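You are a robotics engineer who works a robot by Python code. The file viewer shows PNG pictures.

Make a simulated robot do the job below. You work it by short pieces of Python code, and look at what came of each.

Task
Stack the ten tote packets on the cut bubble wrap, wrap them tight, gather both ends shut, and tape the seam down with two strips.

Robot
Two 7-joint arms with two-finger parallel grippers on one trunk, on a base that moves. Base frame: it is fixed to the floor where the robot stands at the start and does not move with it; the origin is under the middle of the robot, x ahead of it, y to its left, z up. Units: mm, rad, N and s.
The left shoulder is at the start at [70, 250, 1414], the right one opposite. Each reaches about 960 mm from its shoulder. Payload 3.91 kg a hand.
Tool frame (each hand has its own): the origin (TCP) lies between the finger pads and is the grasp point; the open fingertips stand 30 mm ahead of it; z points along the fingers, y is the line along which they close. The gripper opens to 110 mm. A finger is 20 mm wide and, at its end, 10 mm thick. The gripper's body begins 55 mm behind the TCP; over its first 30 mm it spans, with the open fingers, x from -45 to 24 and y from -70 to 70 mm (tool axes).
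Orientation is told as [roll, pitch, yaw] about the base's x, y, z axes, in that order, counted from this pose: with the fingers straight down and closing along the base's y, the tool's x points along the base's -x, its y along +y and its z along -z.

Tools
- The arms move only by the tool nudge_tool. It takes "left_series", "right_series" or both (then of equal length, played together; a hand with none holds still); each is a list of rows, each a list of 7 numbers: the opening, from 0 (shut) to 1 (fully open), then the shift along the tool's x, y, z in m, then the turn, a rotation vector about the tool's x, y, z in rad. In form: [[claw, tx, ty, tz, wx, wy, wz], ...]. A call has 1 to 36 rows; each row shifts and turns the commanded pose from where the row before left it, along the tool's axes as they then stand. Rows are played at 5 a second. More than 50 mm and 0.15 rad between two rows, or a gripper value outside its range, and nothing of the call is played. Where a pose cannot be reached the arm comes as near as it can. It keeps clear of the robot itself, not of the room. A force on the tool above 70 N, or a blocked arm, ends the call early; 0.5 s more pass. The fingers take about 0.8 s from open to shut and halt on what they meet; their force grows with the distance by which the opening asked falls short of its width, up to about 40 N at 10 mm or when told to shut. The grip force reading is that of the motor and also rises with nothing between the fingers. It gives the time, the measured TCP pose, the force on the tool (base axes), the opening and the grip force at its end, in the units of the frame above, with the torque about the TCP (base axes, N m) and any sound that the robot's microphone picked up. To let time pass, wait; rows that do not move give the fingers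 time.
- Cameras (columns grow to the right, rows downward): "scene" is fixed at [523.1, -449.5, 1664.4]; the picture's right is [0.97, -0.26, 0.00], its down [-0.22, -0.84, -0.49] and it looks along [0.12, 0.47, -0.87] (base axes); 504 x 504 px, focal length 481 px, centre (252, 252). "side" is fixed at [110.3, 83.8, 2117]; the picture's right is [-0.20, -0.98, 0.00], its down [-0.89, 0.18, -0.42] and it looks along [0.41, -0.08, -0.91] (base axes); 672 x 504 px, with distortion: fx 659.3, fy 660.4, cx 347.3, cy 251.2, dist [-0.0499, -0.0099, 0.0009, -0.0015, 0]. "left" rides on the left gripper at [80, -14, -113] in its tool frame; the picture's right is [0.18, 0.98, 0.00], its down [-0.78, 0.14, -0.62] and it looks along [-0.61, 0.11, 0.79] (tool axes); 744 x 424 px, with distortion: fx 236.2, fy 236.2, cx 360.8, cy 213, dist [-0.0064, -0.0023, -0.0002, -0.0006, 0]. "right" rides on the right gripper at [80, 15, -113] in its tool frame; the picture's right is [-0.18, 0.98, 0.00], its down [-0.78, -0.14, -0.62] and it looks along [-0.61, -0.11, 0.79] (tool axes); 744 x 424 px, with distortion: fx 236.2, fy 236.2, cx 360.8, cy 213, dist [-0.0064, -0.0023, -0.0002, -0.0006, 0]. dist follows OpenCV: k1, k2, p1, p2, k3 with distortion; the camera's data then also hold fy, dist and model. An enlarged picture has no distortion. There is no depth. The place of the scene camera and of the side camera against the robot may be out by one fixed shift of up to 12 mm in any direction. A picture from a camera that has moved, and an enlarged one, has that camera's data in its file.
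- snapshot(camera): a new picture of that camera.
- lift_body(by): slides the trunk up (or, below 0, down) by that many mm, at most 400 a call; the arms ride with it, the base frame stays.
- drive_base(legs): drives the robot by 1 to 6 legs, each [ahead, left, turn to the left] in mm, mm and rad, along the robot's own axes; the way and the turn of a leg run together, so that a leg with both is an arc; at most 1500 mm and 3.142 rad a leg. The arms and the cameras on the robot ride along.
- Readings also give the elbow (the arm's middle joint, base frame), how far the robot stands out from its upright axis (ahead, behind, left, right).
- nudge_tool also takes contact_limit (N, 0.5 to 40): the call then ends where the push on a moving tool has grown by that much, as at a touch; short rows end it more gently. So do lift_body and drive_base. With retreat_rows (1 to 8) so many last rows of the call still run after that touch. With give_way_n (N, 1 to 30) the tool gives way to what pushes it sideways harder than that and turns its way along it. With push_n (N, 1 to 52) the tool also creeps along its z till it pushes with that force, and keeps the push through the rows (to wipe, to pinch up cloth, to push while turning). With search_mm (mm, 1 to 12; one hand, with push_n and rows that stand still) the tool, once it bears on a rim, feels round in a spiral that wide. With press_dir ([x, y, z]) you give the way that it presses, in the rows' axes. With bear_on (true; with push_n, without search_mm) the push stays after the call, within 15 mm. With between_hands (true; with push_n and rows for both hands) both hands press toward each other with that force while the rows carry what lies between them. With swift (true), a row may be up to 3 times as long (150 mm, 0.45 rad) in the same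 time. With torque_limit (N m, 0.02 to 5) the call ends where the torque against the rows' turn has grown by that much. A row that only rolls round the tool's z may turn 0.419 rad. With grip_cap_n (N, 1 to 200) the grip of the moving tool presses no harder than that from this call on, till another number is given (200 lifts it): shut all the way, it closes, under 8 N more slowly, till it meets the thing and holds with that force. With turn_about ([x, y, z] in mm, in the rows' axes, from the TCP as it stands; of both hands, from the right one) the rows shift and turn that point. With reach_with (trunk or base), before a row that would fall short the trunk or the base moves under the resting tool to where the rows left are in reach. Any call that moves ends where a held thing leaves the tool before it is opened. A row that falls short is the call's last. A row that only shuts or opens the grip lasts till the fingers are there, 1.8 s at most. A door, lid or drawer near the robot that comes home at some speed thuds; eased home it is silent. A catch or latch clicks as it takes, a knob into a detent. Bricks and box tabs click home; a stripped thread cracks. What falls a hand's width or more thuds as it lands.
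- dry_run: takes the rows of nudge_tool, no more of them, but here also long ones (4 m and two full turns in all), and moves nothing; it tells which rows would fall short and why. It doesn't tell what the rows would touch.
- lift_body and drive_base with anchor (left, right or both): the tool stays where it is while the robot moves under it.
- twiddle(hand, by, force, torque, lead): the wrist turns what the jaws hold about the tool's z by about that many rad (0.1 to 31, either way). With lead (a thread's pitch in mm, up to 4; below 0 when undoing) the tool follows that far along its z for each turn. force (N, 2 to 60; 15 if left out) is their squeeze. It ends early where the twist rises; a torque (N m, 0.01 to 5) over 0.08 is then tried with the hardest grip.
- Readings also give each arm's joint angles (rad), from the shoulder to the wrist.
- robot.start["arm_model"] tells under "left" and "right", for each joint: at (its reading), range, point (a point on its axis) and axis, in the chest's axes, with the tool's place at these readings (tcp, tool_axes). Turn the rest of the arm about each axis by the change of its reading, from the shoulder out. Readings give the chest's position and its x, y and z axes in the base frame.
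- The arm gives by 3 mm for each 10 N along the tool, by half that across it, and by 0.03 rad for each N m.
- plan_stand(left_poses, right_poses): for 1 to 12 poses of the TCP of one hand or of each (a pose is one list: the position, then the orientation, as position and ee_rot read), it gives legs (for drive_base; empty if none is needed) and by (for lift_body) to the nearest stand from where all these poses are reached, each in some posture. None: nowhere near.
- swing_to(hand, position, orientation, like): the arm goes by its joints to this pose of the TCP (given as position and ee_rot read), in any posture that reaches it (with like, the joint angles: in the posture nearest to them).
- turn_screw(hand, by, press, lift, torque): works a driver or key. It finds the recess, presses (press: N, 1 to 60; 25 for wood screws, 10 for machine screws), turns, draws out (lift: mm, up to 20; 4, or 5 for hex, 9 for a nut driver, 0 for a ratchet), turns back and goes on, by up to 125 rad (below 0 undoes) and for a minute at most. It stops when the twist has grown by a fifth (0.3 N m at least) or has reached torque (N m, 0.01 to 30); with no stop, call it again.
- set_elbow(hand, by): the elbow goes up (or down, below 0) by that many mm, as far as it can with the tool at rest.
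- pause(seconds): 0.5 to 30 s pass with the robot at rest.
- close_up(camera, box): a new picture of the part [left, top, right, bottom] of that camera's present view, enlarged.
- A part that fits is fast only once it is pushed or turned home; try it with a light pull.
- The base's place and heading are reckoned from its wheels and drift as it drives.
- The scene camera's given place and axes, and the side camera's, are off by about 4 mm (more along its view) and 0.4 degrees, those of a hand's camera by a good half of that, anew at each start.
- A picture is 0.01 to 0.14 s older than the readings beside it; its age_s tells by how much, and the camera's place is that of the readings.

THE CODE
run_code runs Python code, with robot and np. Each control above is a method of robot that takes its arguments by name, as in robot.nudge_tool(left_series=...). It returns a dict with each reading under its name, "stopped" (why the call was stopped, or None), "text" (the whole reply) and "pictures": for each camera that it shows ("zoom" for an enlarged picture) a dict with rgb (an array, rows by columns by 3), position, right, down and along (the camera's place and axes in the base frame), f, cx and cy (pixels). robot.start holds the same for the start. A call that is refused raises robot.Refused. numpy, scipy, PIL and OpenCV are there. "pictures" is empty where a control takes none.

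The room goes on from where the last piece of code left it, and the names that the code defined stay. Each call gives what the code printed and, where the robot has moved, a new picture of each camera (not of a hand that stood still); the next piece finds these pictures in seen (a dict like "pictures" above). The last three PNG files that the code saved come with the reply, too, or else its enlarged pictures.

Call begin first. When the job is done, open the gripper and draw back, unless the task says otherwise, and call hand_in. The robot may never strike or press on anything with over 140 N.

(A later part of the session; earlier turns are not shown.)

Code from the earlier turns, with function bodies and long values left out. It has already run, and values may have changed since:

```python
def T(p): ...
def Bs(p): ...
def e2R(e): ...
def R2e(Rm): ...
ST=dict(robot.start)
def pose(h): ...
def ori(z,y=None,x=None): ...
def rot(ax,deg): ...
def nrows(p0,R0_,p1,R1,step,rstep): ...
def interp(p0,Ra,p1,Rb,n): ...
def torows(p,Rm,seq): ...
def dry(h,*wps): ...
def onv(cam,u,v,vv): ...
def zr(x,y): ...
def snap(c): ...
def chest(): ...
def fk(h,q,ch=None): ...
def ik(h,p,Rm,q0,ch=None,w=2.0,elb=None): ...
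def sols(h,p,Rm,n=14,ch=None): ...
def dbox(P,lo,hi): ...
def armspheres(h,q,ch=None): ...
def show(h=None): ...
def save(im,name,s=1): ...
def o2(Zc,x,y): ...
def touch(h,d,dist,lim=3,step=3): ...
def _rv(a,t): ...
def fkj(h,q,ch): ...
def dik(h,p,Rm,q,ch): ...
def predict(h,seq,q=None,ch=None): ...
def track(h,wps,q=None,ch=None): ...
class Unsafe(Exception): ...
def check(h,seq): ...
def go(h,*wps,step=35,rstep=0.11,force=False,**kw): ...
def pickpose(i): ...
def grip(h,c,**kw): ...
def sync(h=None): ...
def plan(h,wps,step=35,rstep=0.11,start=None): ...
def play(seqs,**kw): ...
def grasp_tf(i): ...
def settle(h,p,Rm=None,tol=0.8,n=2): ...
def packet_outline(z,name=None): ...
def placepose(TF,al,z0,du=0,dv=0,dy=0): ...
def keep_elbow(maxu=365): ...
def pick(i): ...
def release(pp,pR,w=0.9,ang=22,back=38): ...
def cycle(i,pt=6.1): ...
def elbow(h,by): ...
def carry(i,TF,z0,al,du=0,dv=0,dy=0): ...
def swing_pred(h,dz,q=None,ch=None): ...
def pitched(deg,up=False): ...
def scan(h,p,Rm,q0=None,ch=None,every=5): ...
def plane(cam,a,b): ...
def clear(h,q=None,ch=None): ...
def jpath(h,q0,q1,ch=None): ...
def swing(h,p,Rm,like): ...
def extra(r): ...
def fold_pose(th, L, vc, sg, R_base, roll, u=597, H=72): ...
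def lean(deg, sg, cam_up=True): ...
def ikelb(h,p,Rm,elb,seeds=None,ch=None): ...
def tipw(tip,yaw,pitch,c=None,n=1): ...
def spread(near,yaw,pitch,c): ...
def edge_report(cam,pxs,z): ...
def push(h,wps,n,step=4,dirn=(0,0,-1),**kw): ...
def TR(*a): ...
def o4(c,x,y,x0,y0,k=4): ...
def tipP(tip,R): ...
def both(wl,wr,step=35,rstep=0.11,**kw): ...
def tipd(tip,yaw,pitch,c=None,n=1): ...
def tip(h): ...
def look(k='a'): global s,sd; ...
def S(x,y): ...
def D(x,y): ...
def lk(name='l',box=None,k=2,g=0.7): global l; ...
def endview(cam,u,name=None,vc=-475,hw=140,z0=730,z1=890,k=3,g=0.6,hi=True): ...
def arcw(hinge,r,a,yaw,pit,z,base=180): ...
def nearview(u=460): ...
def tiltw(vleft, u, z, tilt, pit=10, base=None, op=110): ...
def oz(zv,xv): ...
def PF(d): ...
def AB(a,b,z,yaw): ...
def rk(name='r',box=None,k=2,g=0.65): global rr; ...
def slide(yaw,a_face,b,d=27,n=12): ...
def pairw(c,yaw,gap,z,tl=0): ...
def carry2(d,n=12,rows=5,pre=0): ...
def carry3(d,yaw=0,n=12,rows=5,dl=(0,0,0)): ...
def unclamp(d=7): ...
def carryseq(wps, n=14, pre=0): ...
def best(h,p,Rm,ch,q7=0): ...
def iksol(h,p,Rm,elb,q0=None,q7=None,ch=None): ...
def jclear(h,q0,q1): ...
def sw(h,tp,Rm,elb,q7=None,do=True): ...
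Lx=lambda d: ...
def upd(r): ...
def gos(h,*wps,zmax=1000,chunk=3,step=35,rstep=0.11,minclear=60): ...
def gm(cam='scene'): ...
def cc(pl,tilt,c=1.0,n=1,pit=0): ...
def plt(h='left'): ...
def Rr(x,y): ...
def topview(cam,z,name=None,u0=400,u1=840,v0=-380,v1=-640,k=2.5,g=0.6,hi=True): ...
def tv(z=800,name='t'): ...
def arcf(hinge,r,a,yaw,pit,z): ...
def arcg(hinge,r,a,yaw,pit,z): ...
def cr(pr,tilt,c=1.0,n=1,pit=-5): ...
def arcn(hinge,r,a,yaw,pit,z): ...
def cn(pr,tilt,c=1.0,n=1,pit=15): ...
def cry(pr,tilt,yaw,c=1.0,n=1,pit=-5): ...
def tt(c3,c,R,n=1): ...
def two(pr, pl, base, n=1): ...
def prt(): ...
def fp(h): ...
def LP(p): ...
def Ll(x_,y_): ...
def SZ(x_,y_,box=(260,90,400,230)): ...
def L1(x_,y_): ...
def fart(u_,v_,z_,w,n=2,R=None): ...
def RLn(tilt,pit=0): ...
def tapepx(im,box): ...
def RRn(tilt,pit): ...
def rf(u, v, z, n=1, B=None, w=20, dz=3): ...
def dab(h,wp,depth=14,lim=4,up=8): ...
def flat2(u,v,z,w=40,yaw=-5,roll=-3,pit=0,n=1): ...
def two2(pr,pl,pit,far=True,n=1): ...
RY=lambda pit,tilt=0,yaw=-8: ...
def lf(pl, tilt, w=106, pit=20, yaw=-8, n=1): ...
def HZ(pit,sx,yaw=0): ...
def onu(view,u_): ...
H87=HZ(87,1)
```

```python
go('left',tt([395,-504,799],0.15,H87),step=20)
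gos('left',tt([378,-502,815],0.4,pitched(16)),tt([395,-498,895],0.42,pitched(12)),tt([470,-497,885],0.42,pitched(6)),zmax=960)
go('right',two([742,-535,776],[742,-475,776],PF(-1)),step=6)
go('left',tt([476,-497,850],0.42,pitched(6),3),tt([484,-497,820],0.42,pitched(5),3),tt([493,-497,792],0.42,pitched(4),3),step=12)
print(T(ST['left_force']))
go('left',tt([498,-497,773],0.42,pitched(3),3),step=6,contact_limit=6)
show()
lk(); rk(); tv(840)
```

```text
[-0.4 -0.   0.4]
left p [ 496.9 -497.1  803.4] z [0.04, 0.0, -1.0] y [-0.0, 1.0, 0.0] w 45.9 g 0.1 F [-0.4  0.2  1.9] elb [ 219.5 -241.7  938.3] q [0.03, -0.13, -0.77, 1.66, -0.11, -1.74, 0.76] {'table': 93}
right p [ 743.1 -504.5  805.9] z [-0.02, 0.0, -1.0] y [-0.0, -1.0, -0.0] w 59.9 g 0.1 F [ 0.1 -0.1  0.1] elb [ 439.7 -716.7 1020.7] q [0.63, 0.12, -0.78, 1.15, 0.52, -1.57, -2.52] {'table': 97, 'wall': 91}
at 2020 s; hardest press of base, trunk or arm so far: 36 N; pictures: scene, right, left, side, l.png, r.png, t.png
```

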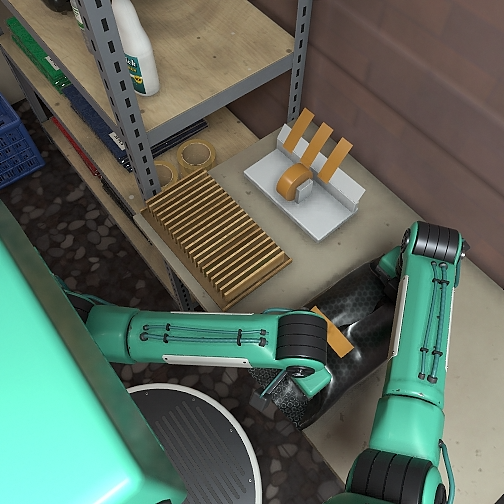

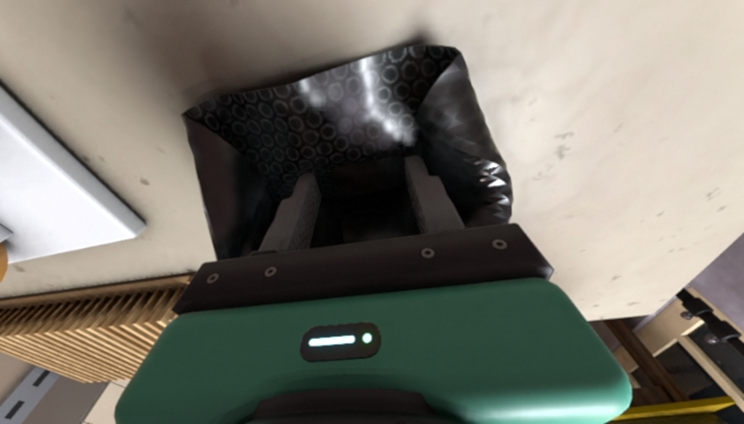

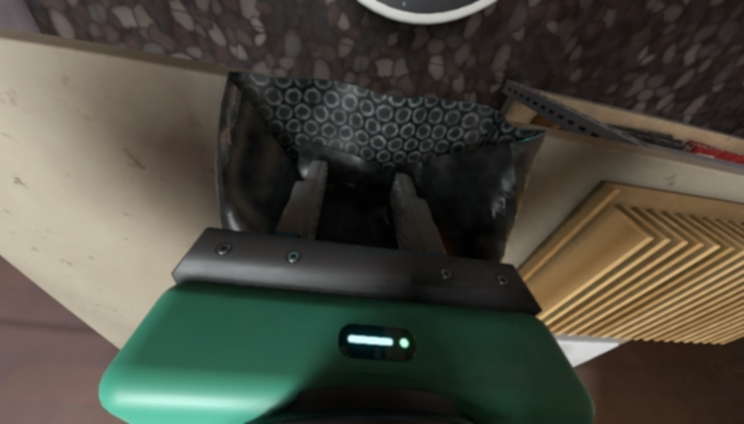

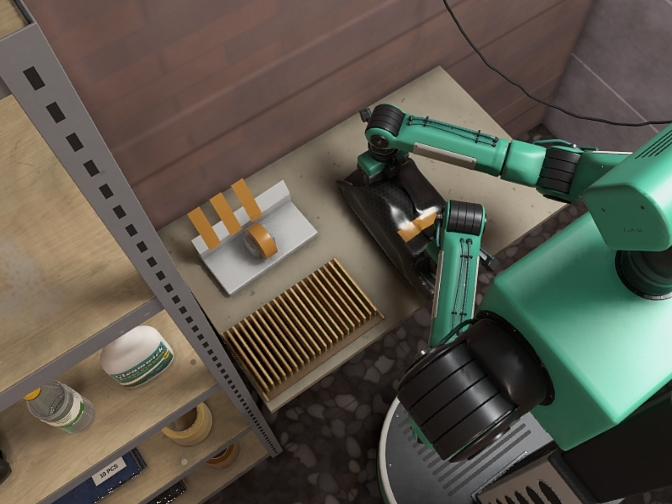

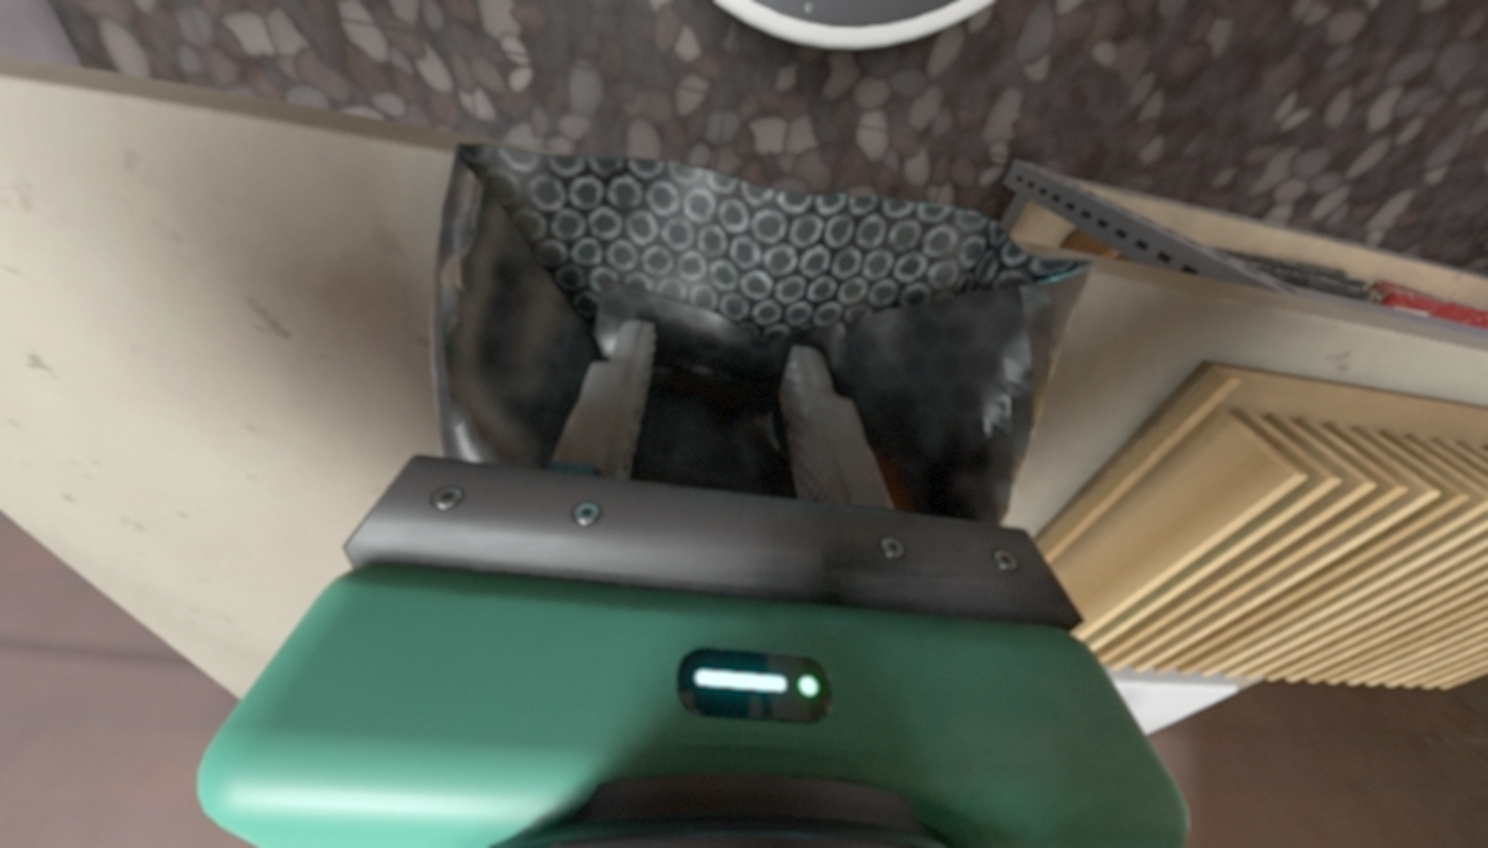

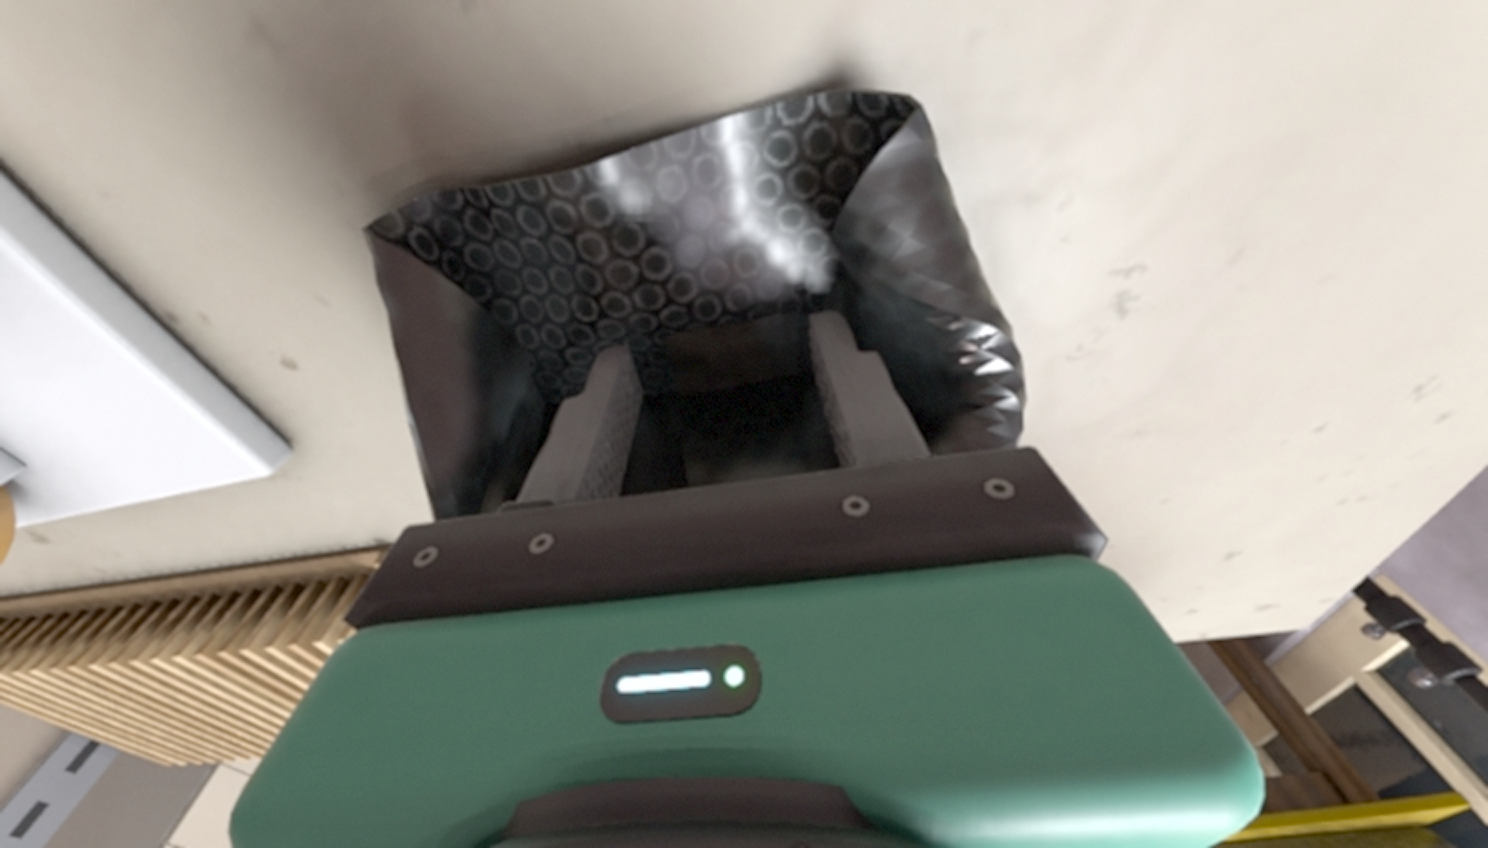

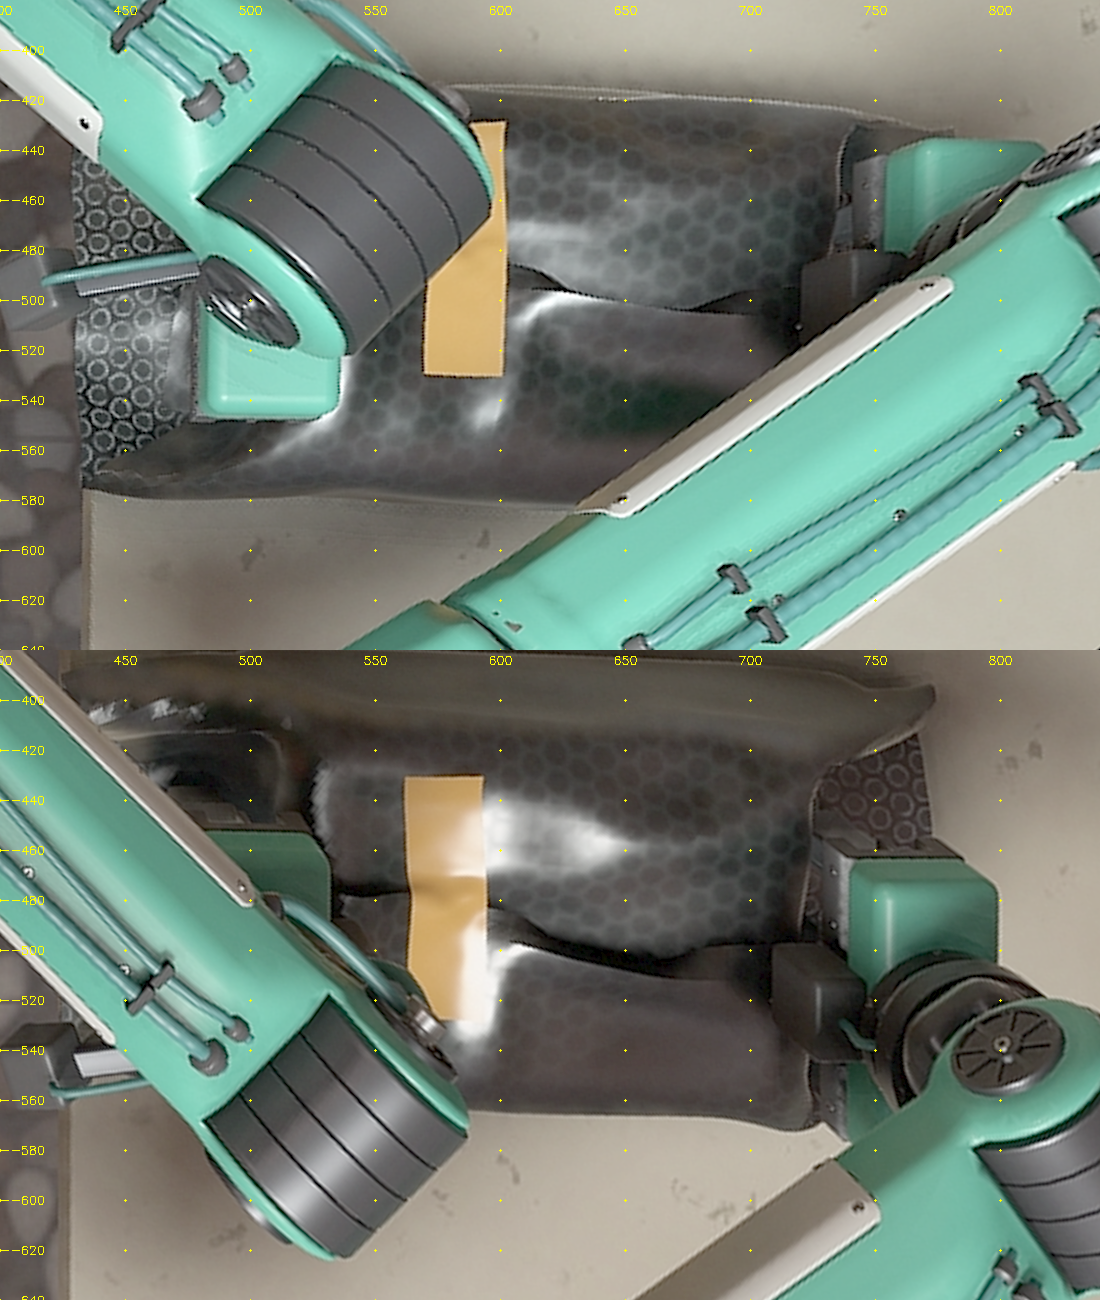

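```python
both([tt([504,-497,775],0.42,pitched(1),3)],[two([738,-535,776],[738,-475,776],PF(-1),3)],step=3)
print(tip('left'),tip('right'),T(ST['left_force']),T(ST['right_force']))
both([tt([494,-497,778],0.42,pitched(4),2)],[two([750,-535,776],[750,-475,776],PF(-1),2)],step=6)
go('right',two([752,-535,766.5],[752,-475,763.3],PF(-1)),step=5)
go('left',tt([478,-497,800],0.42,pitched(10)),tt([462,-480,850],0.6,pitched(15)),step=20)
gos('left',lf([457,-378,830],28,110,15,0,3),lf([457,-378,772],28,110,15,0),zmax=960)
show(); print(fp('left'))
lk(); tv(785)
```

```text
[ 501.8 -497.4  775.1] [ 738.3 -504.4  775.1] [-1.9  0.7  0.2] [2.2 0.1 0.5]
left p [ 449.5 -412.6  822.8] z [0.25, -0.46, -0.85] y [0.0, 0.88, -0.47] w 110.3 g 0.0 F [-0.   0.2 -0.2] elb [105.6 -98.3 952.1] q [-0.26, 0.22, -0.62, 2.06, 0.24, -1.21, 0.7] {'table': 78}
right p [ 753.1 -504.7  795.9] z [-0.02, -0.05, -1.0] y [0.0, -1.0, 0.05] w 59.9 g 0.1 F [-0.4 -0.5  3.5] elb [ 446.5 -703.1 1027.4] q [0.66, 0.09, -0.81, 1.06, 0.49, -1.55, -2.52] {'table': 84, 'wall': 81}
(array([ 457. , -474.9,  823.3]), array([ 457.1, -377.8,  771.1]))
at 2027 s; hardest press of base, trunk or arm so far: 36 N; pictures: scene, right, left, side, l.png, t.png
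```

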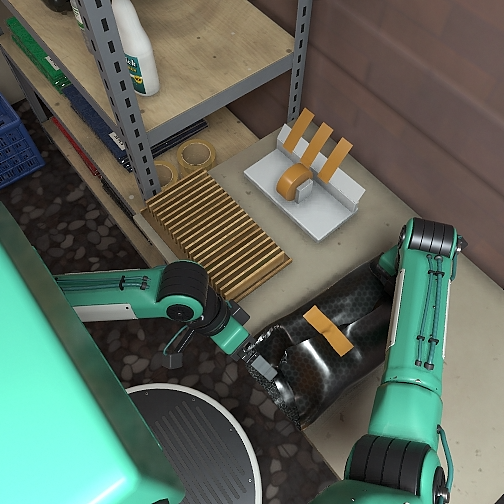

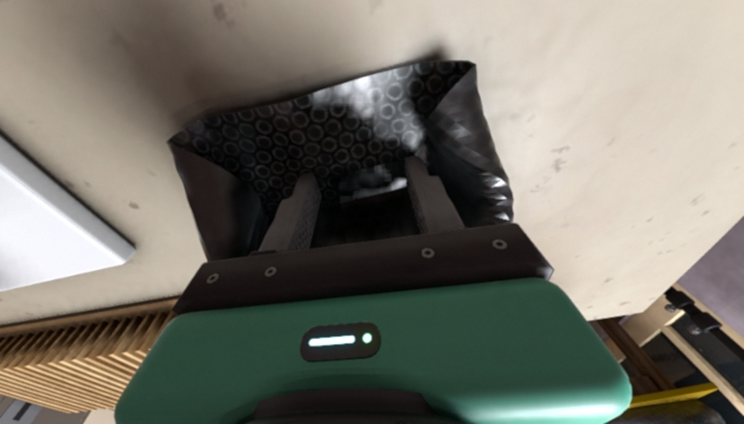

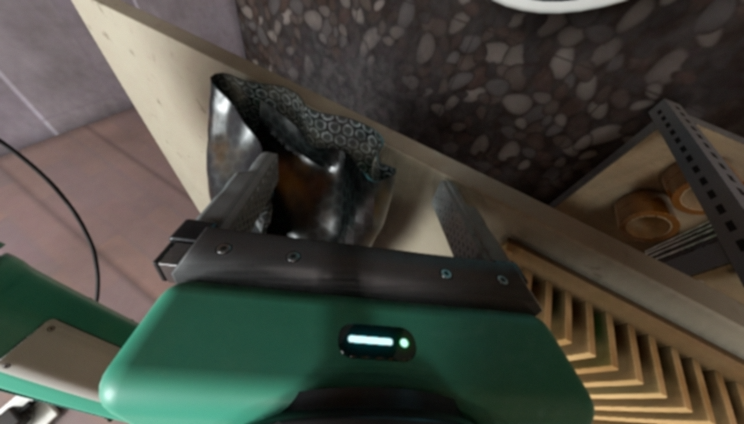

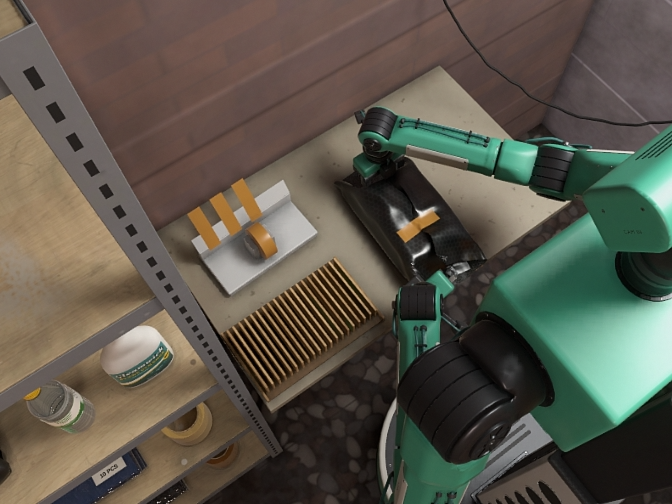

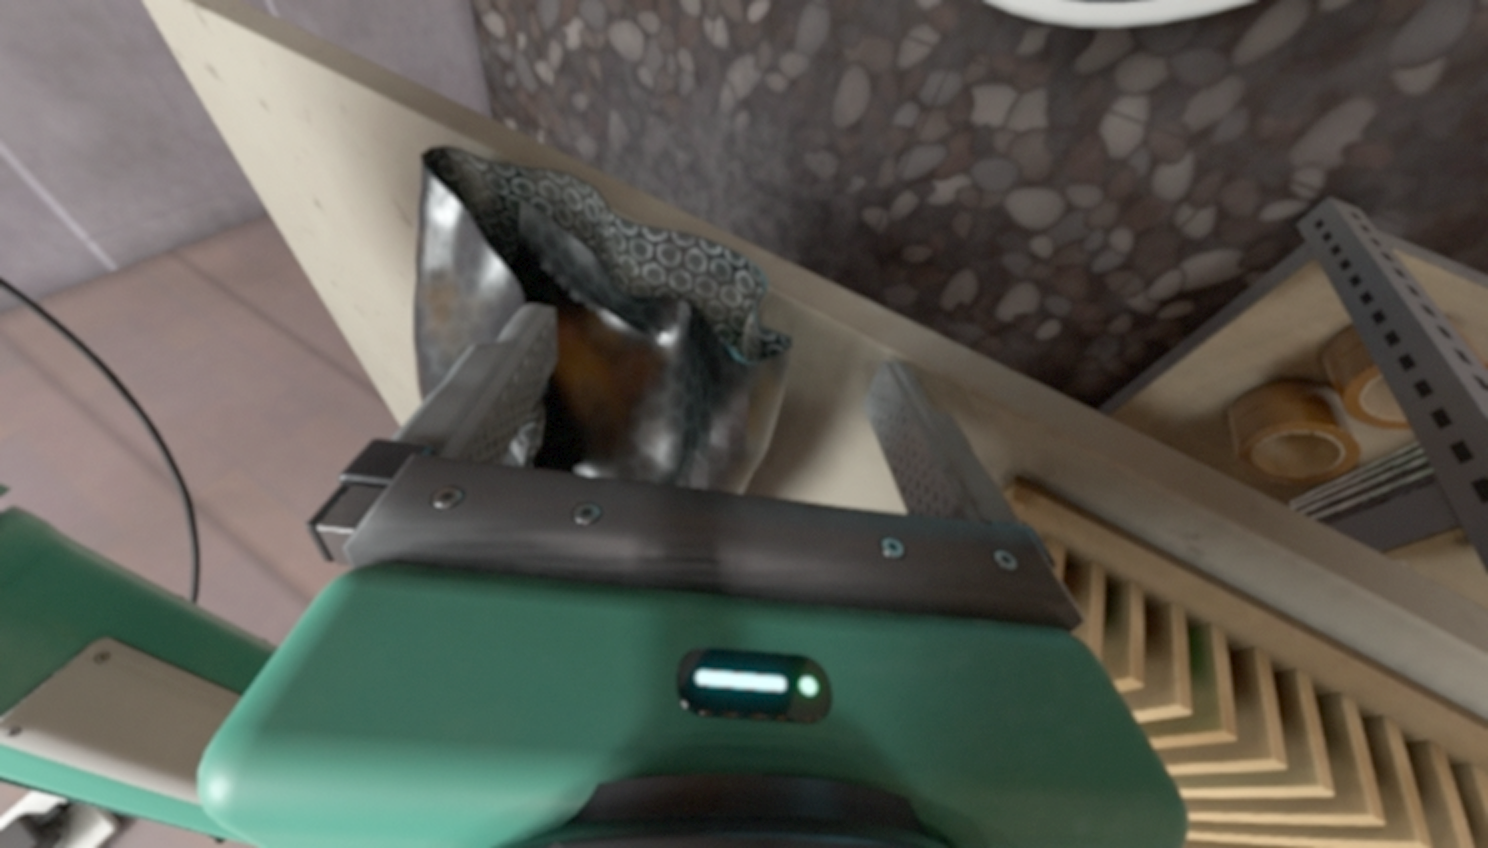

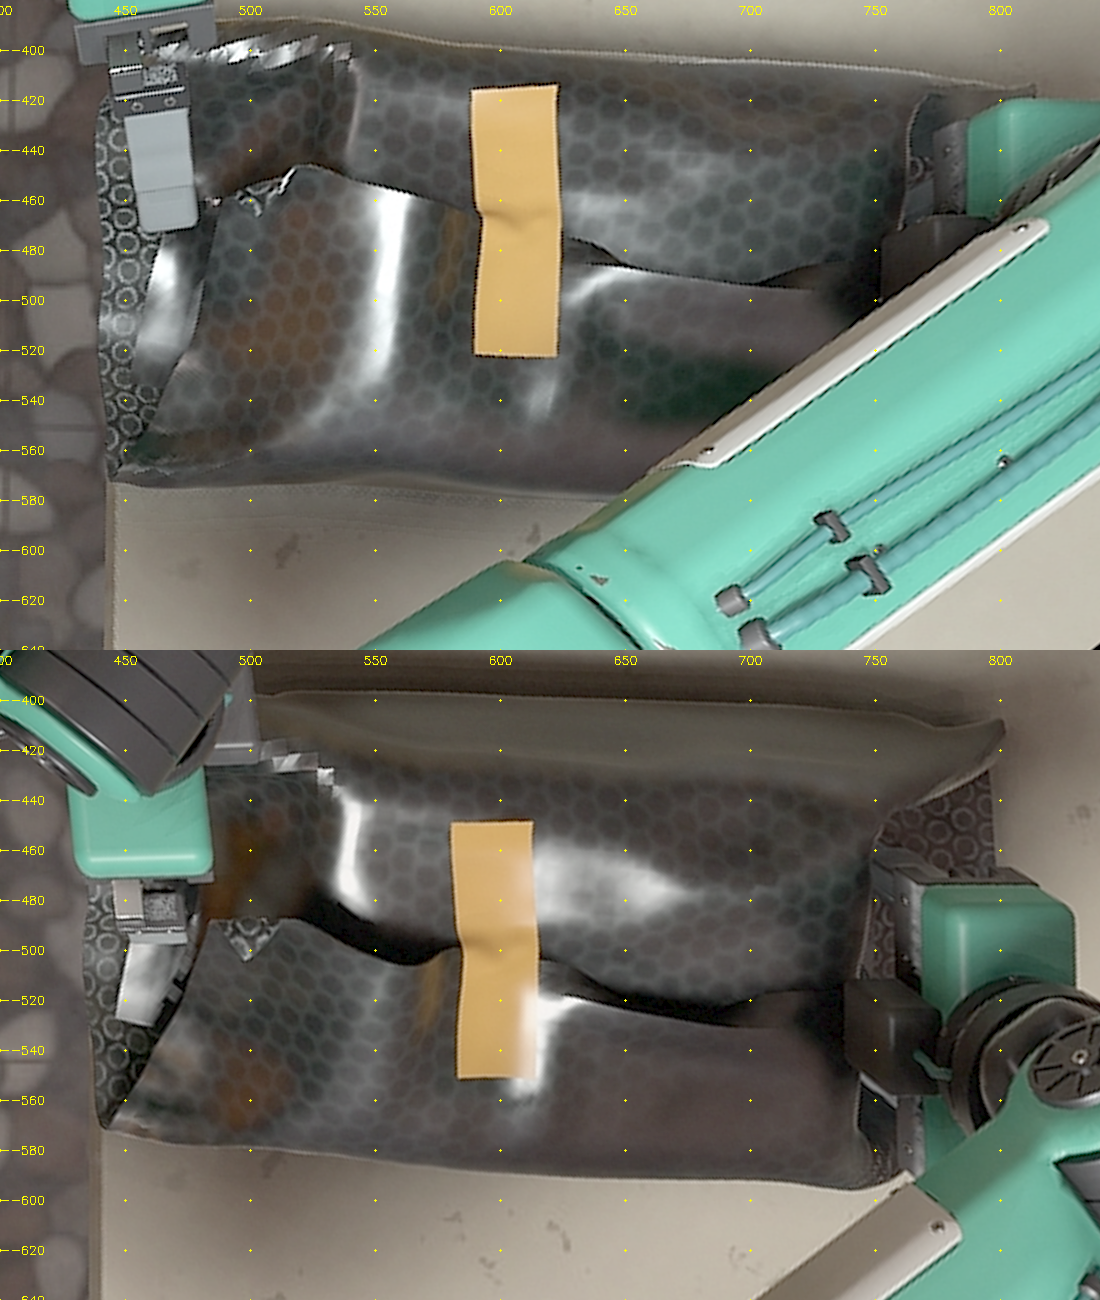

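```python
P3=pitched(3)
gos('left',lf([457,-378,845],28,110,15,0),two([478,-592,880],[478,-522,880],pitched(8),3),zmax=960)
go('left',two([486,-592,830],[486,-522,830],pitched(6),3),two([497,-592,795],[497,-522,795],P3,3),two([499,-592,776],[499,-525,776],P3,2),step=14)
print(T(ST['left_force']))
go('left',two([499,-580,776],[499,-545,776],P3,2),tt([499,-566,776],0.08,P3,2),tt([499,-566,776],0,P3,3))
show('left'); lk('l1')
go('left',two([499,-578,776],[499,-552,776],P3,2),two([478,-579,774],[478,-550,774],P3,3),tt([478,-566,774],0,P3,4))
show('left'); lk(); look('a')
```

```text
[-1.3 -0.6  0.2]
left p [ 498.5 -567.3  805.6] z [0.05, -0.01, -1.0] y [0.0, 1.0, -0.01] w 6.4 g 22.6 F [-0.  -1.  -0.4] elb [ 490.6 -202.2 1065.3] q [0.84, -0.01, -1.72, 1.5, 0.78, -1.42, 1.64] {'table': 95}
left p [ 476.3 -565.3  804.8] z [0.05, 0.0, -1.0] y [0.0, 1.0, 0.0] w 5.1 g 39.6 F [0.3 0.5 0. ] elb [ 488.3 -203.  1062.9] q [0.82, -0.01, -1.74, 1.53, 0.77, -1.44, 1.68] {'table': 92}
at 2044 s; hardest press of base, trunk or arm so far: 36 N; pictures: scene, left, side, l1.png, l.png, a.png
```

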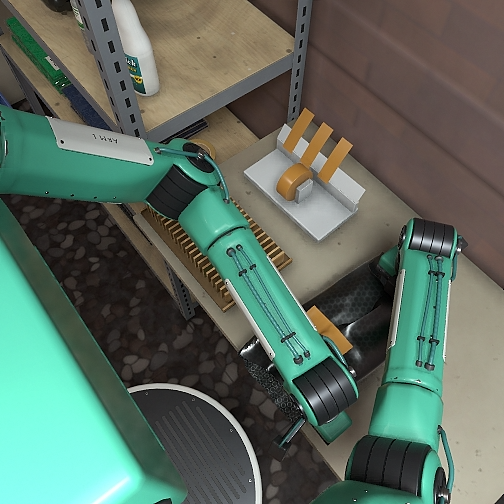

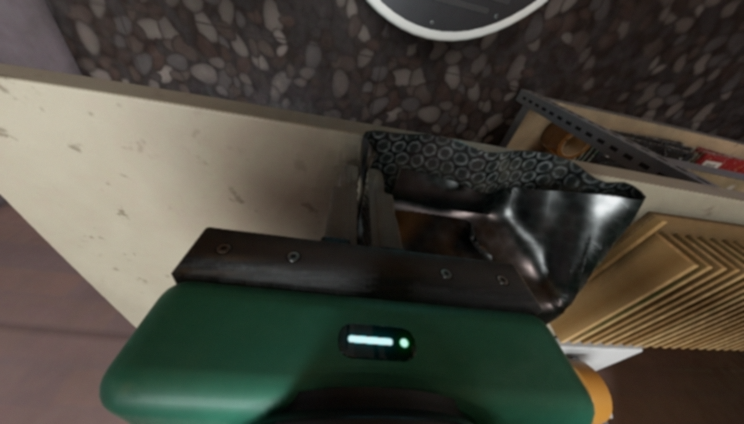

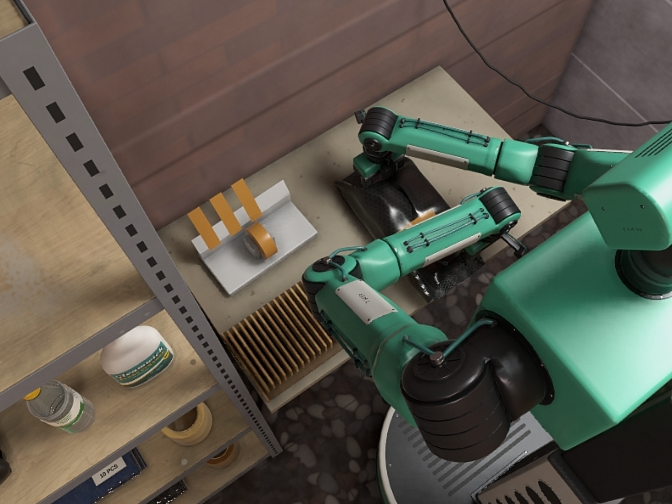

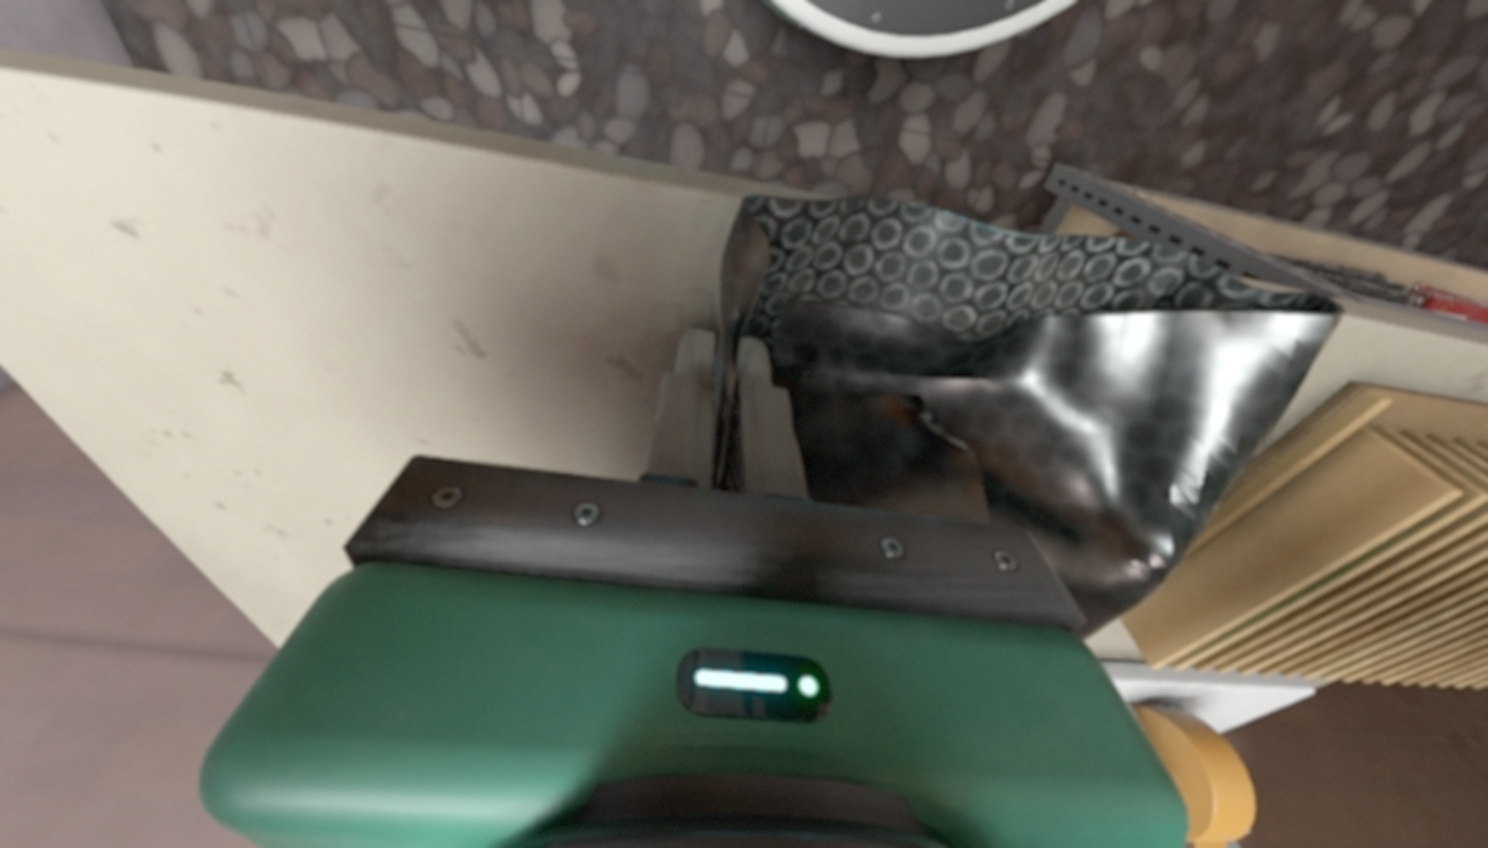

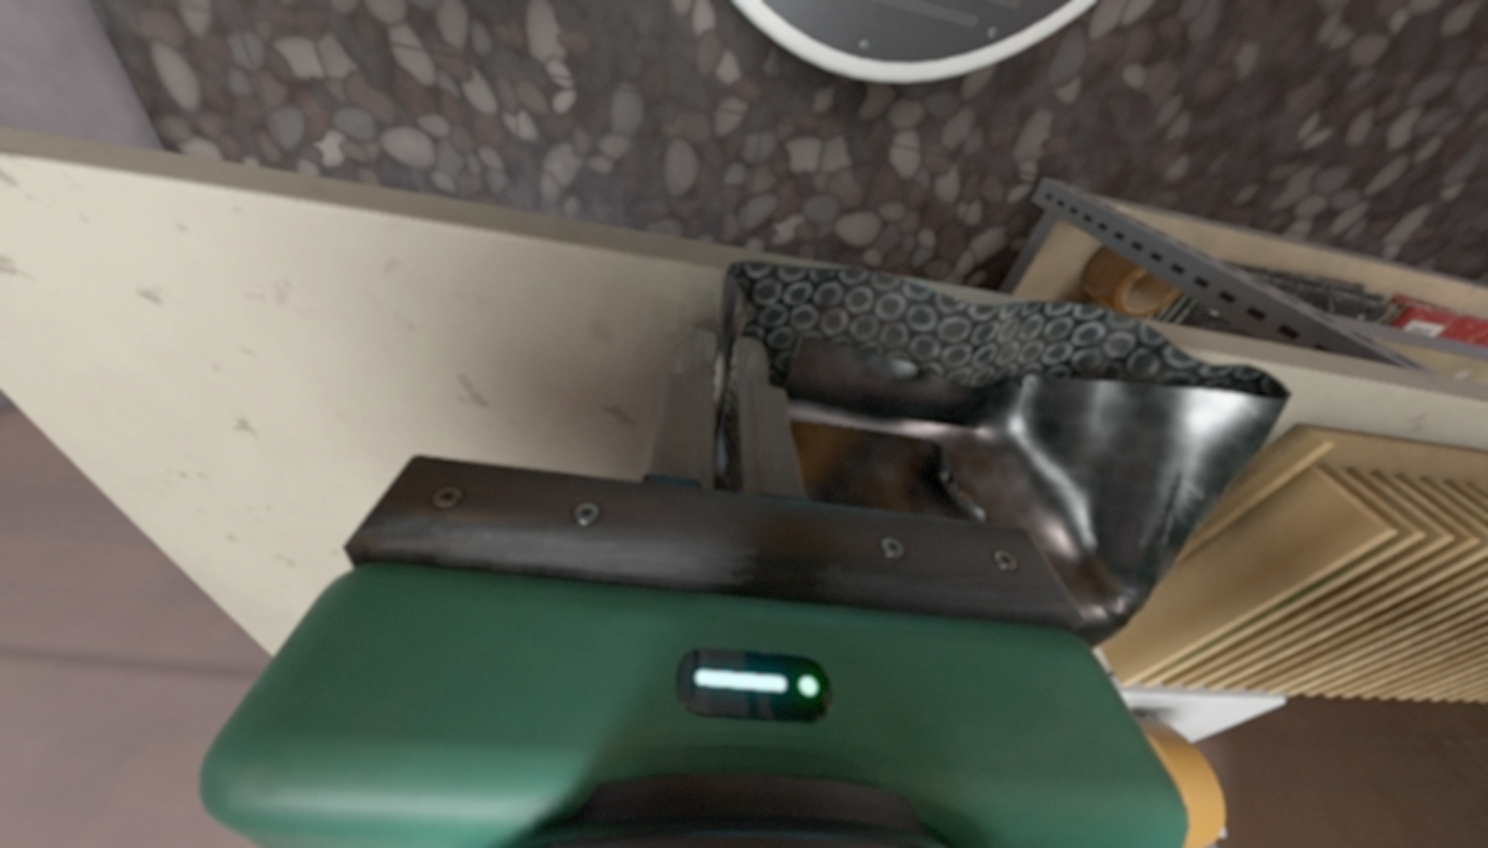

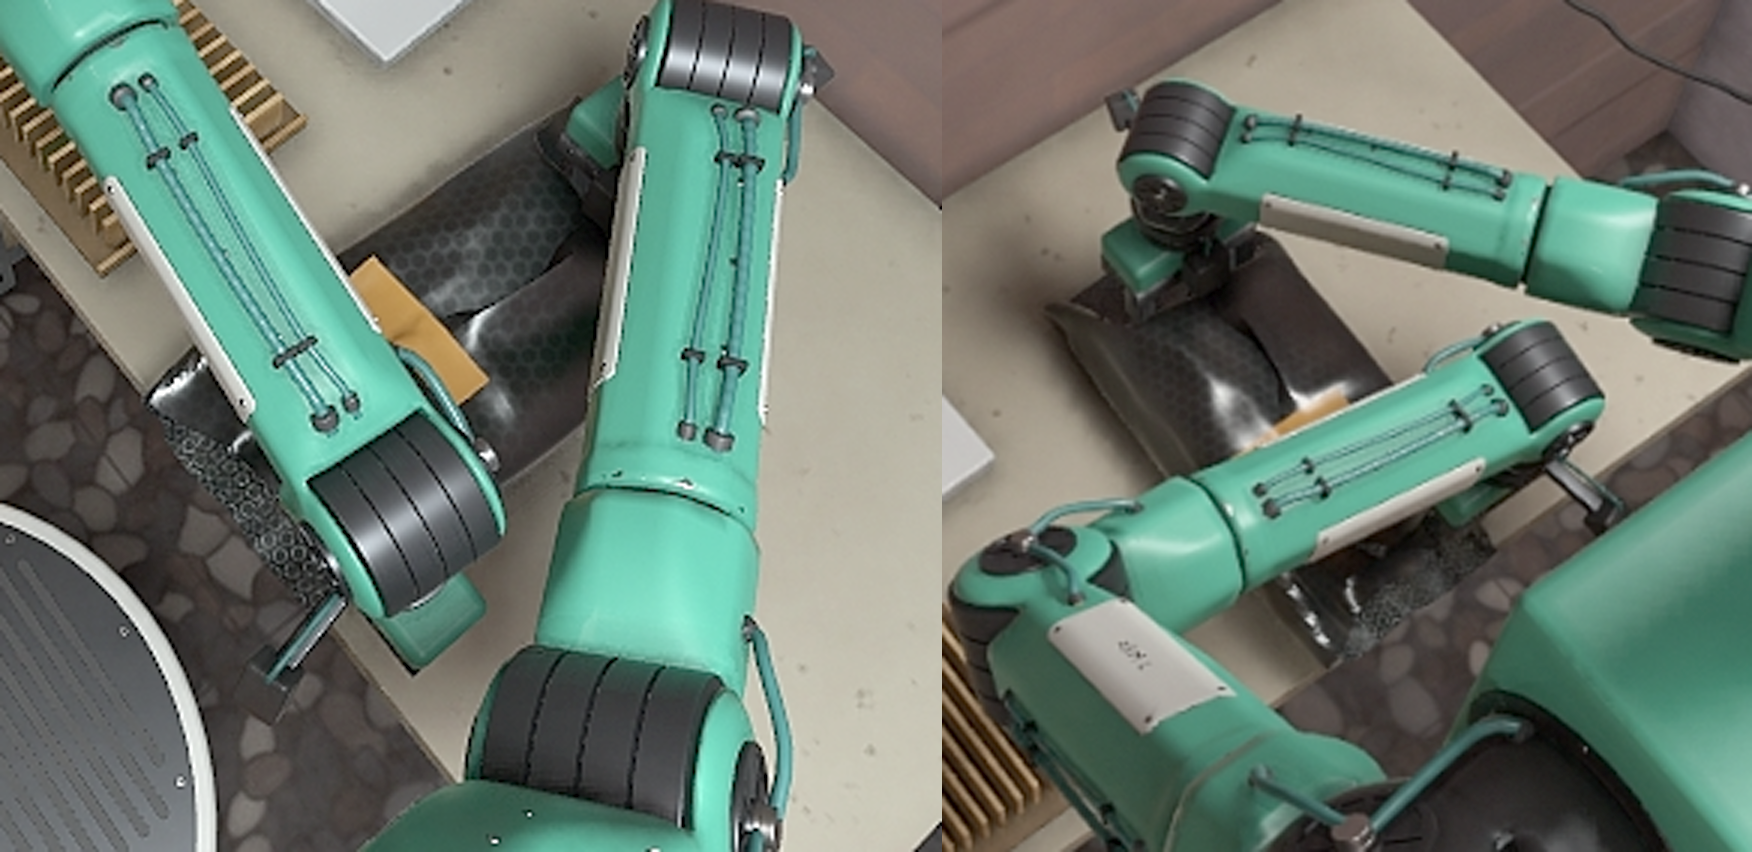

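```python
go('left',two([478,-579,775],[478,-550,775],P3,3),two([474,-579,855],[474,-550,855],pitched(6)),step=25)
gos('left',two([474,-530,860],[474,-470,860],pitched(8)),zmax=960)
elbow('left',955-T(ST['left_elbow'])[2])
gos('left',two([482,-455,860],[482,-378,860],pitched(8)),zmax=960)
go('left',two([488,-455,825],[488,-378,825],pitched(6),3),two([499,-452,795],[499,-380,795],P3,3),two([500,-450,776],[500,-382,776],P3,2),step=14)
print(T(ST['left_force']))
go('left',two([500,-440,776],[500,-402,776],P3,2),tt([500,-422,776],0.08,P3,2),tt([500,-422,776],0,P3,3))
show('left'); lk('l1')
go('left',two([500,-438,776],[500,-408,776],P3,2),two([479,-438,774],[479,-405,774],P3,3),tt([479,-424,774],0,P3,4))
go('left',two([479,-436,775],[479,-408,775],P3,3),two([460,-438,772],[460,-403,772],P3,3),tt([460,-425,772],0,P3,4))
show('left')
go('left',two([460,-438,773],[460,-410,773],P3,3),two([452,-438,850],[452,-410,850],pitched(8)),step=25)
lk(); tv(785)
```

```text
[-0.5 -0.6  0.1]
left p [ 498.4 -420.3  806.1] z [0.05, -0.0, -1.0] y [0.0, 1.0, 0.0] w 5.5 g 39.6 F [-0.3  0.   0.2] elb [317.  -90.5 962.3] q [0.29, 0.26, -1.07, 1.81, 0.33, -1.69, 1.1] {'table': 97}
left p [ 457.5 -425.3  801.5] z [0.05, 0.0, -1.0] y [-0.0, 1.0, 0.0] w 5.4 g 25.2 F [ 0.8  0.1 -0.4] elb [293.9 -93.3 956.7] q [0.23, 0.27, -1.12, 1.87, 0.28, -1.7, 1.16] {'table': 92}
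at 2069 s; hardest press of base, trunk or arm so far: 36 N; pictures: scene, left, side, l1.png, l.png, t.png
```

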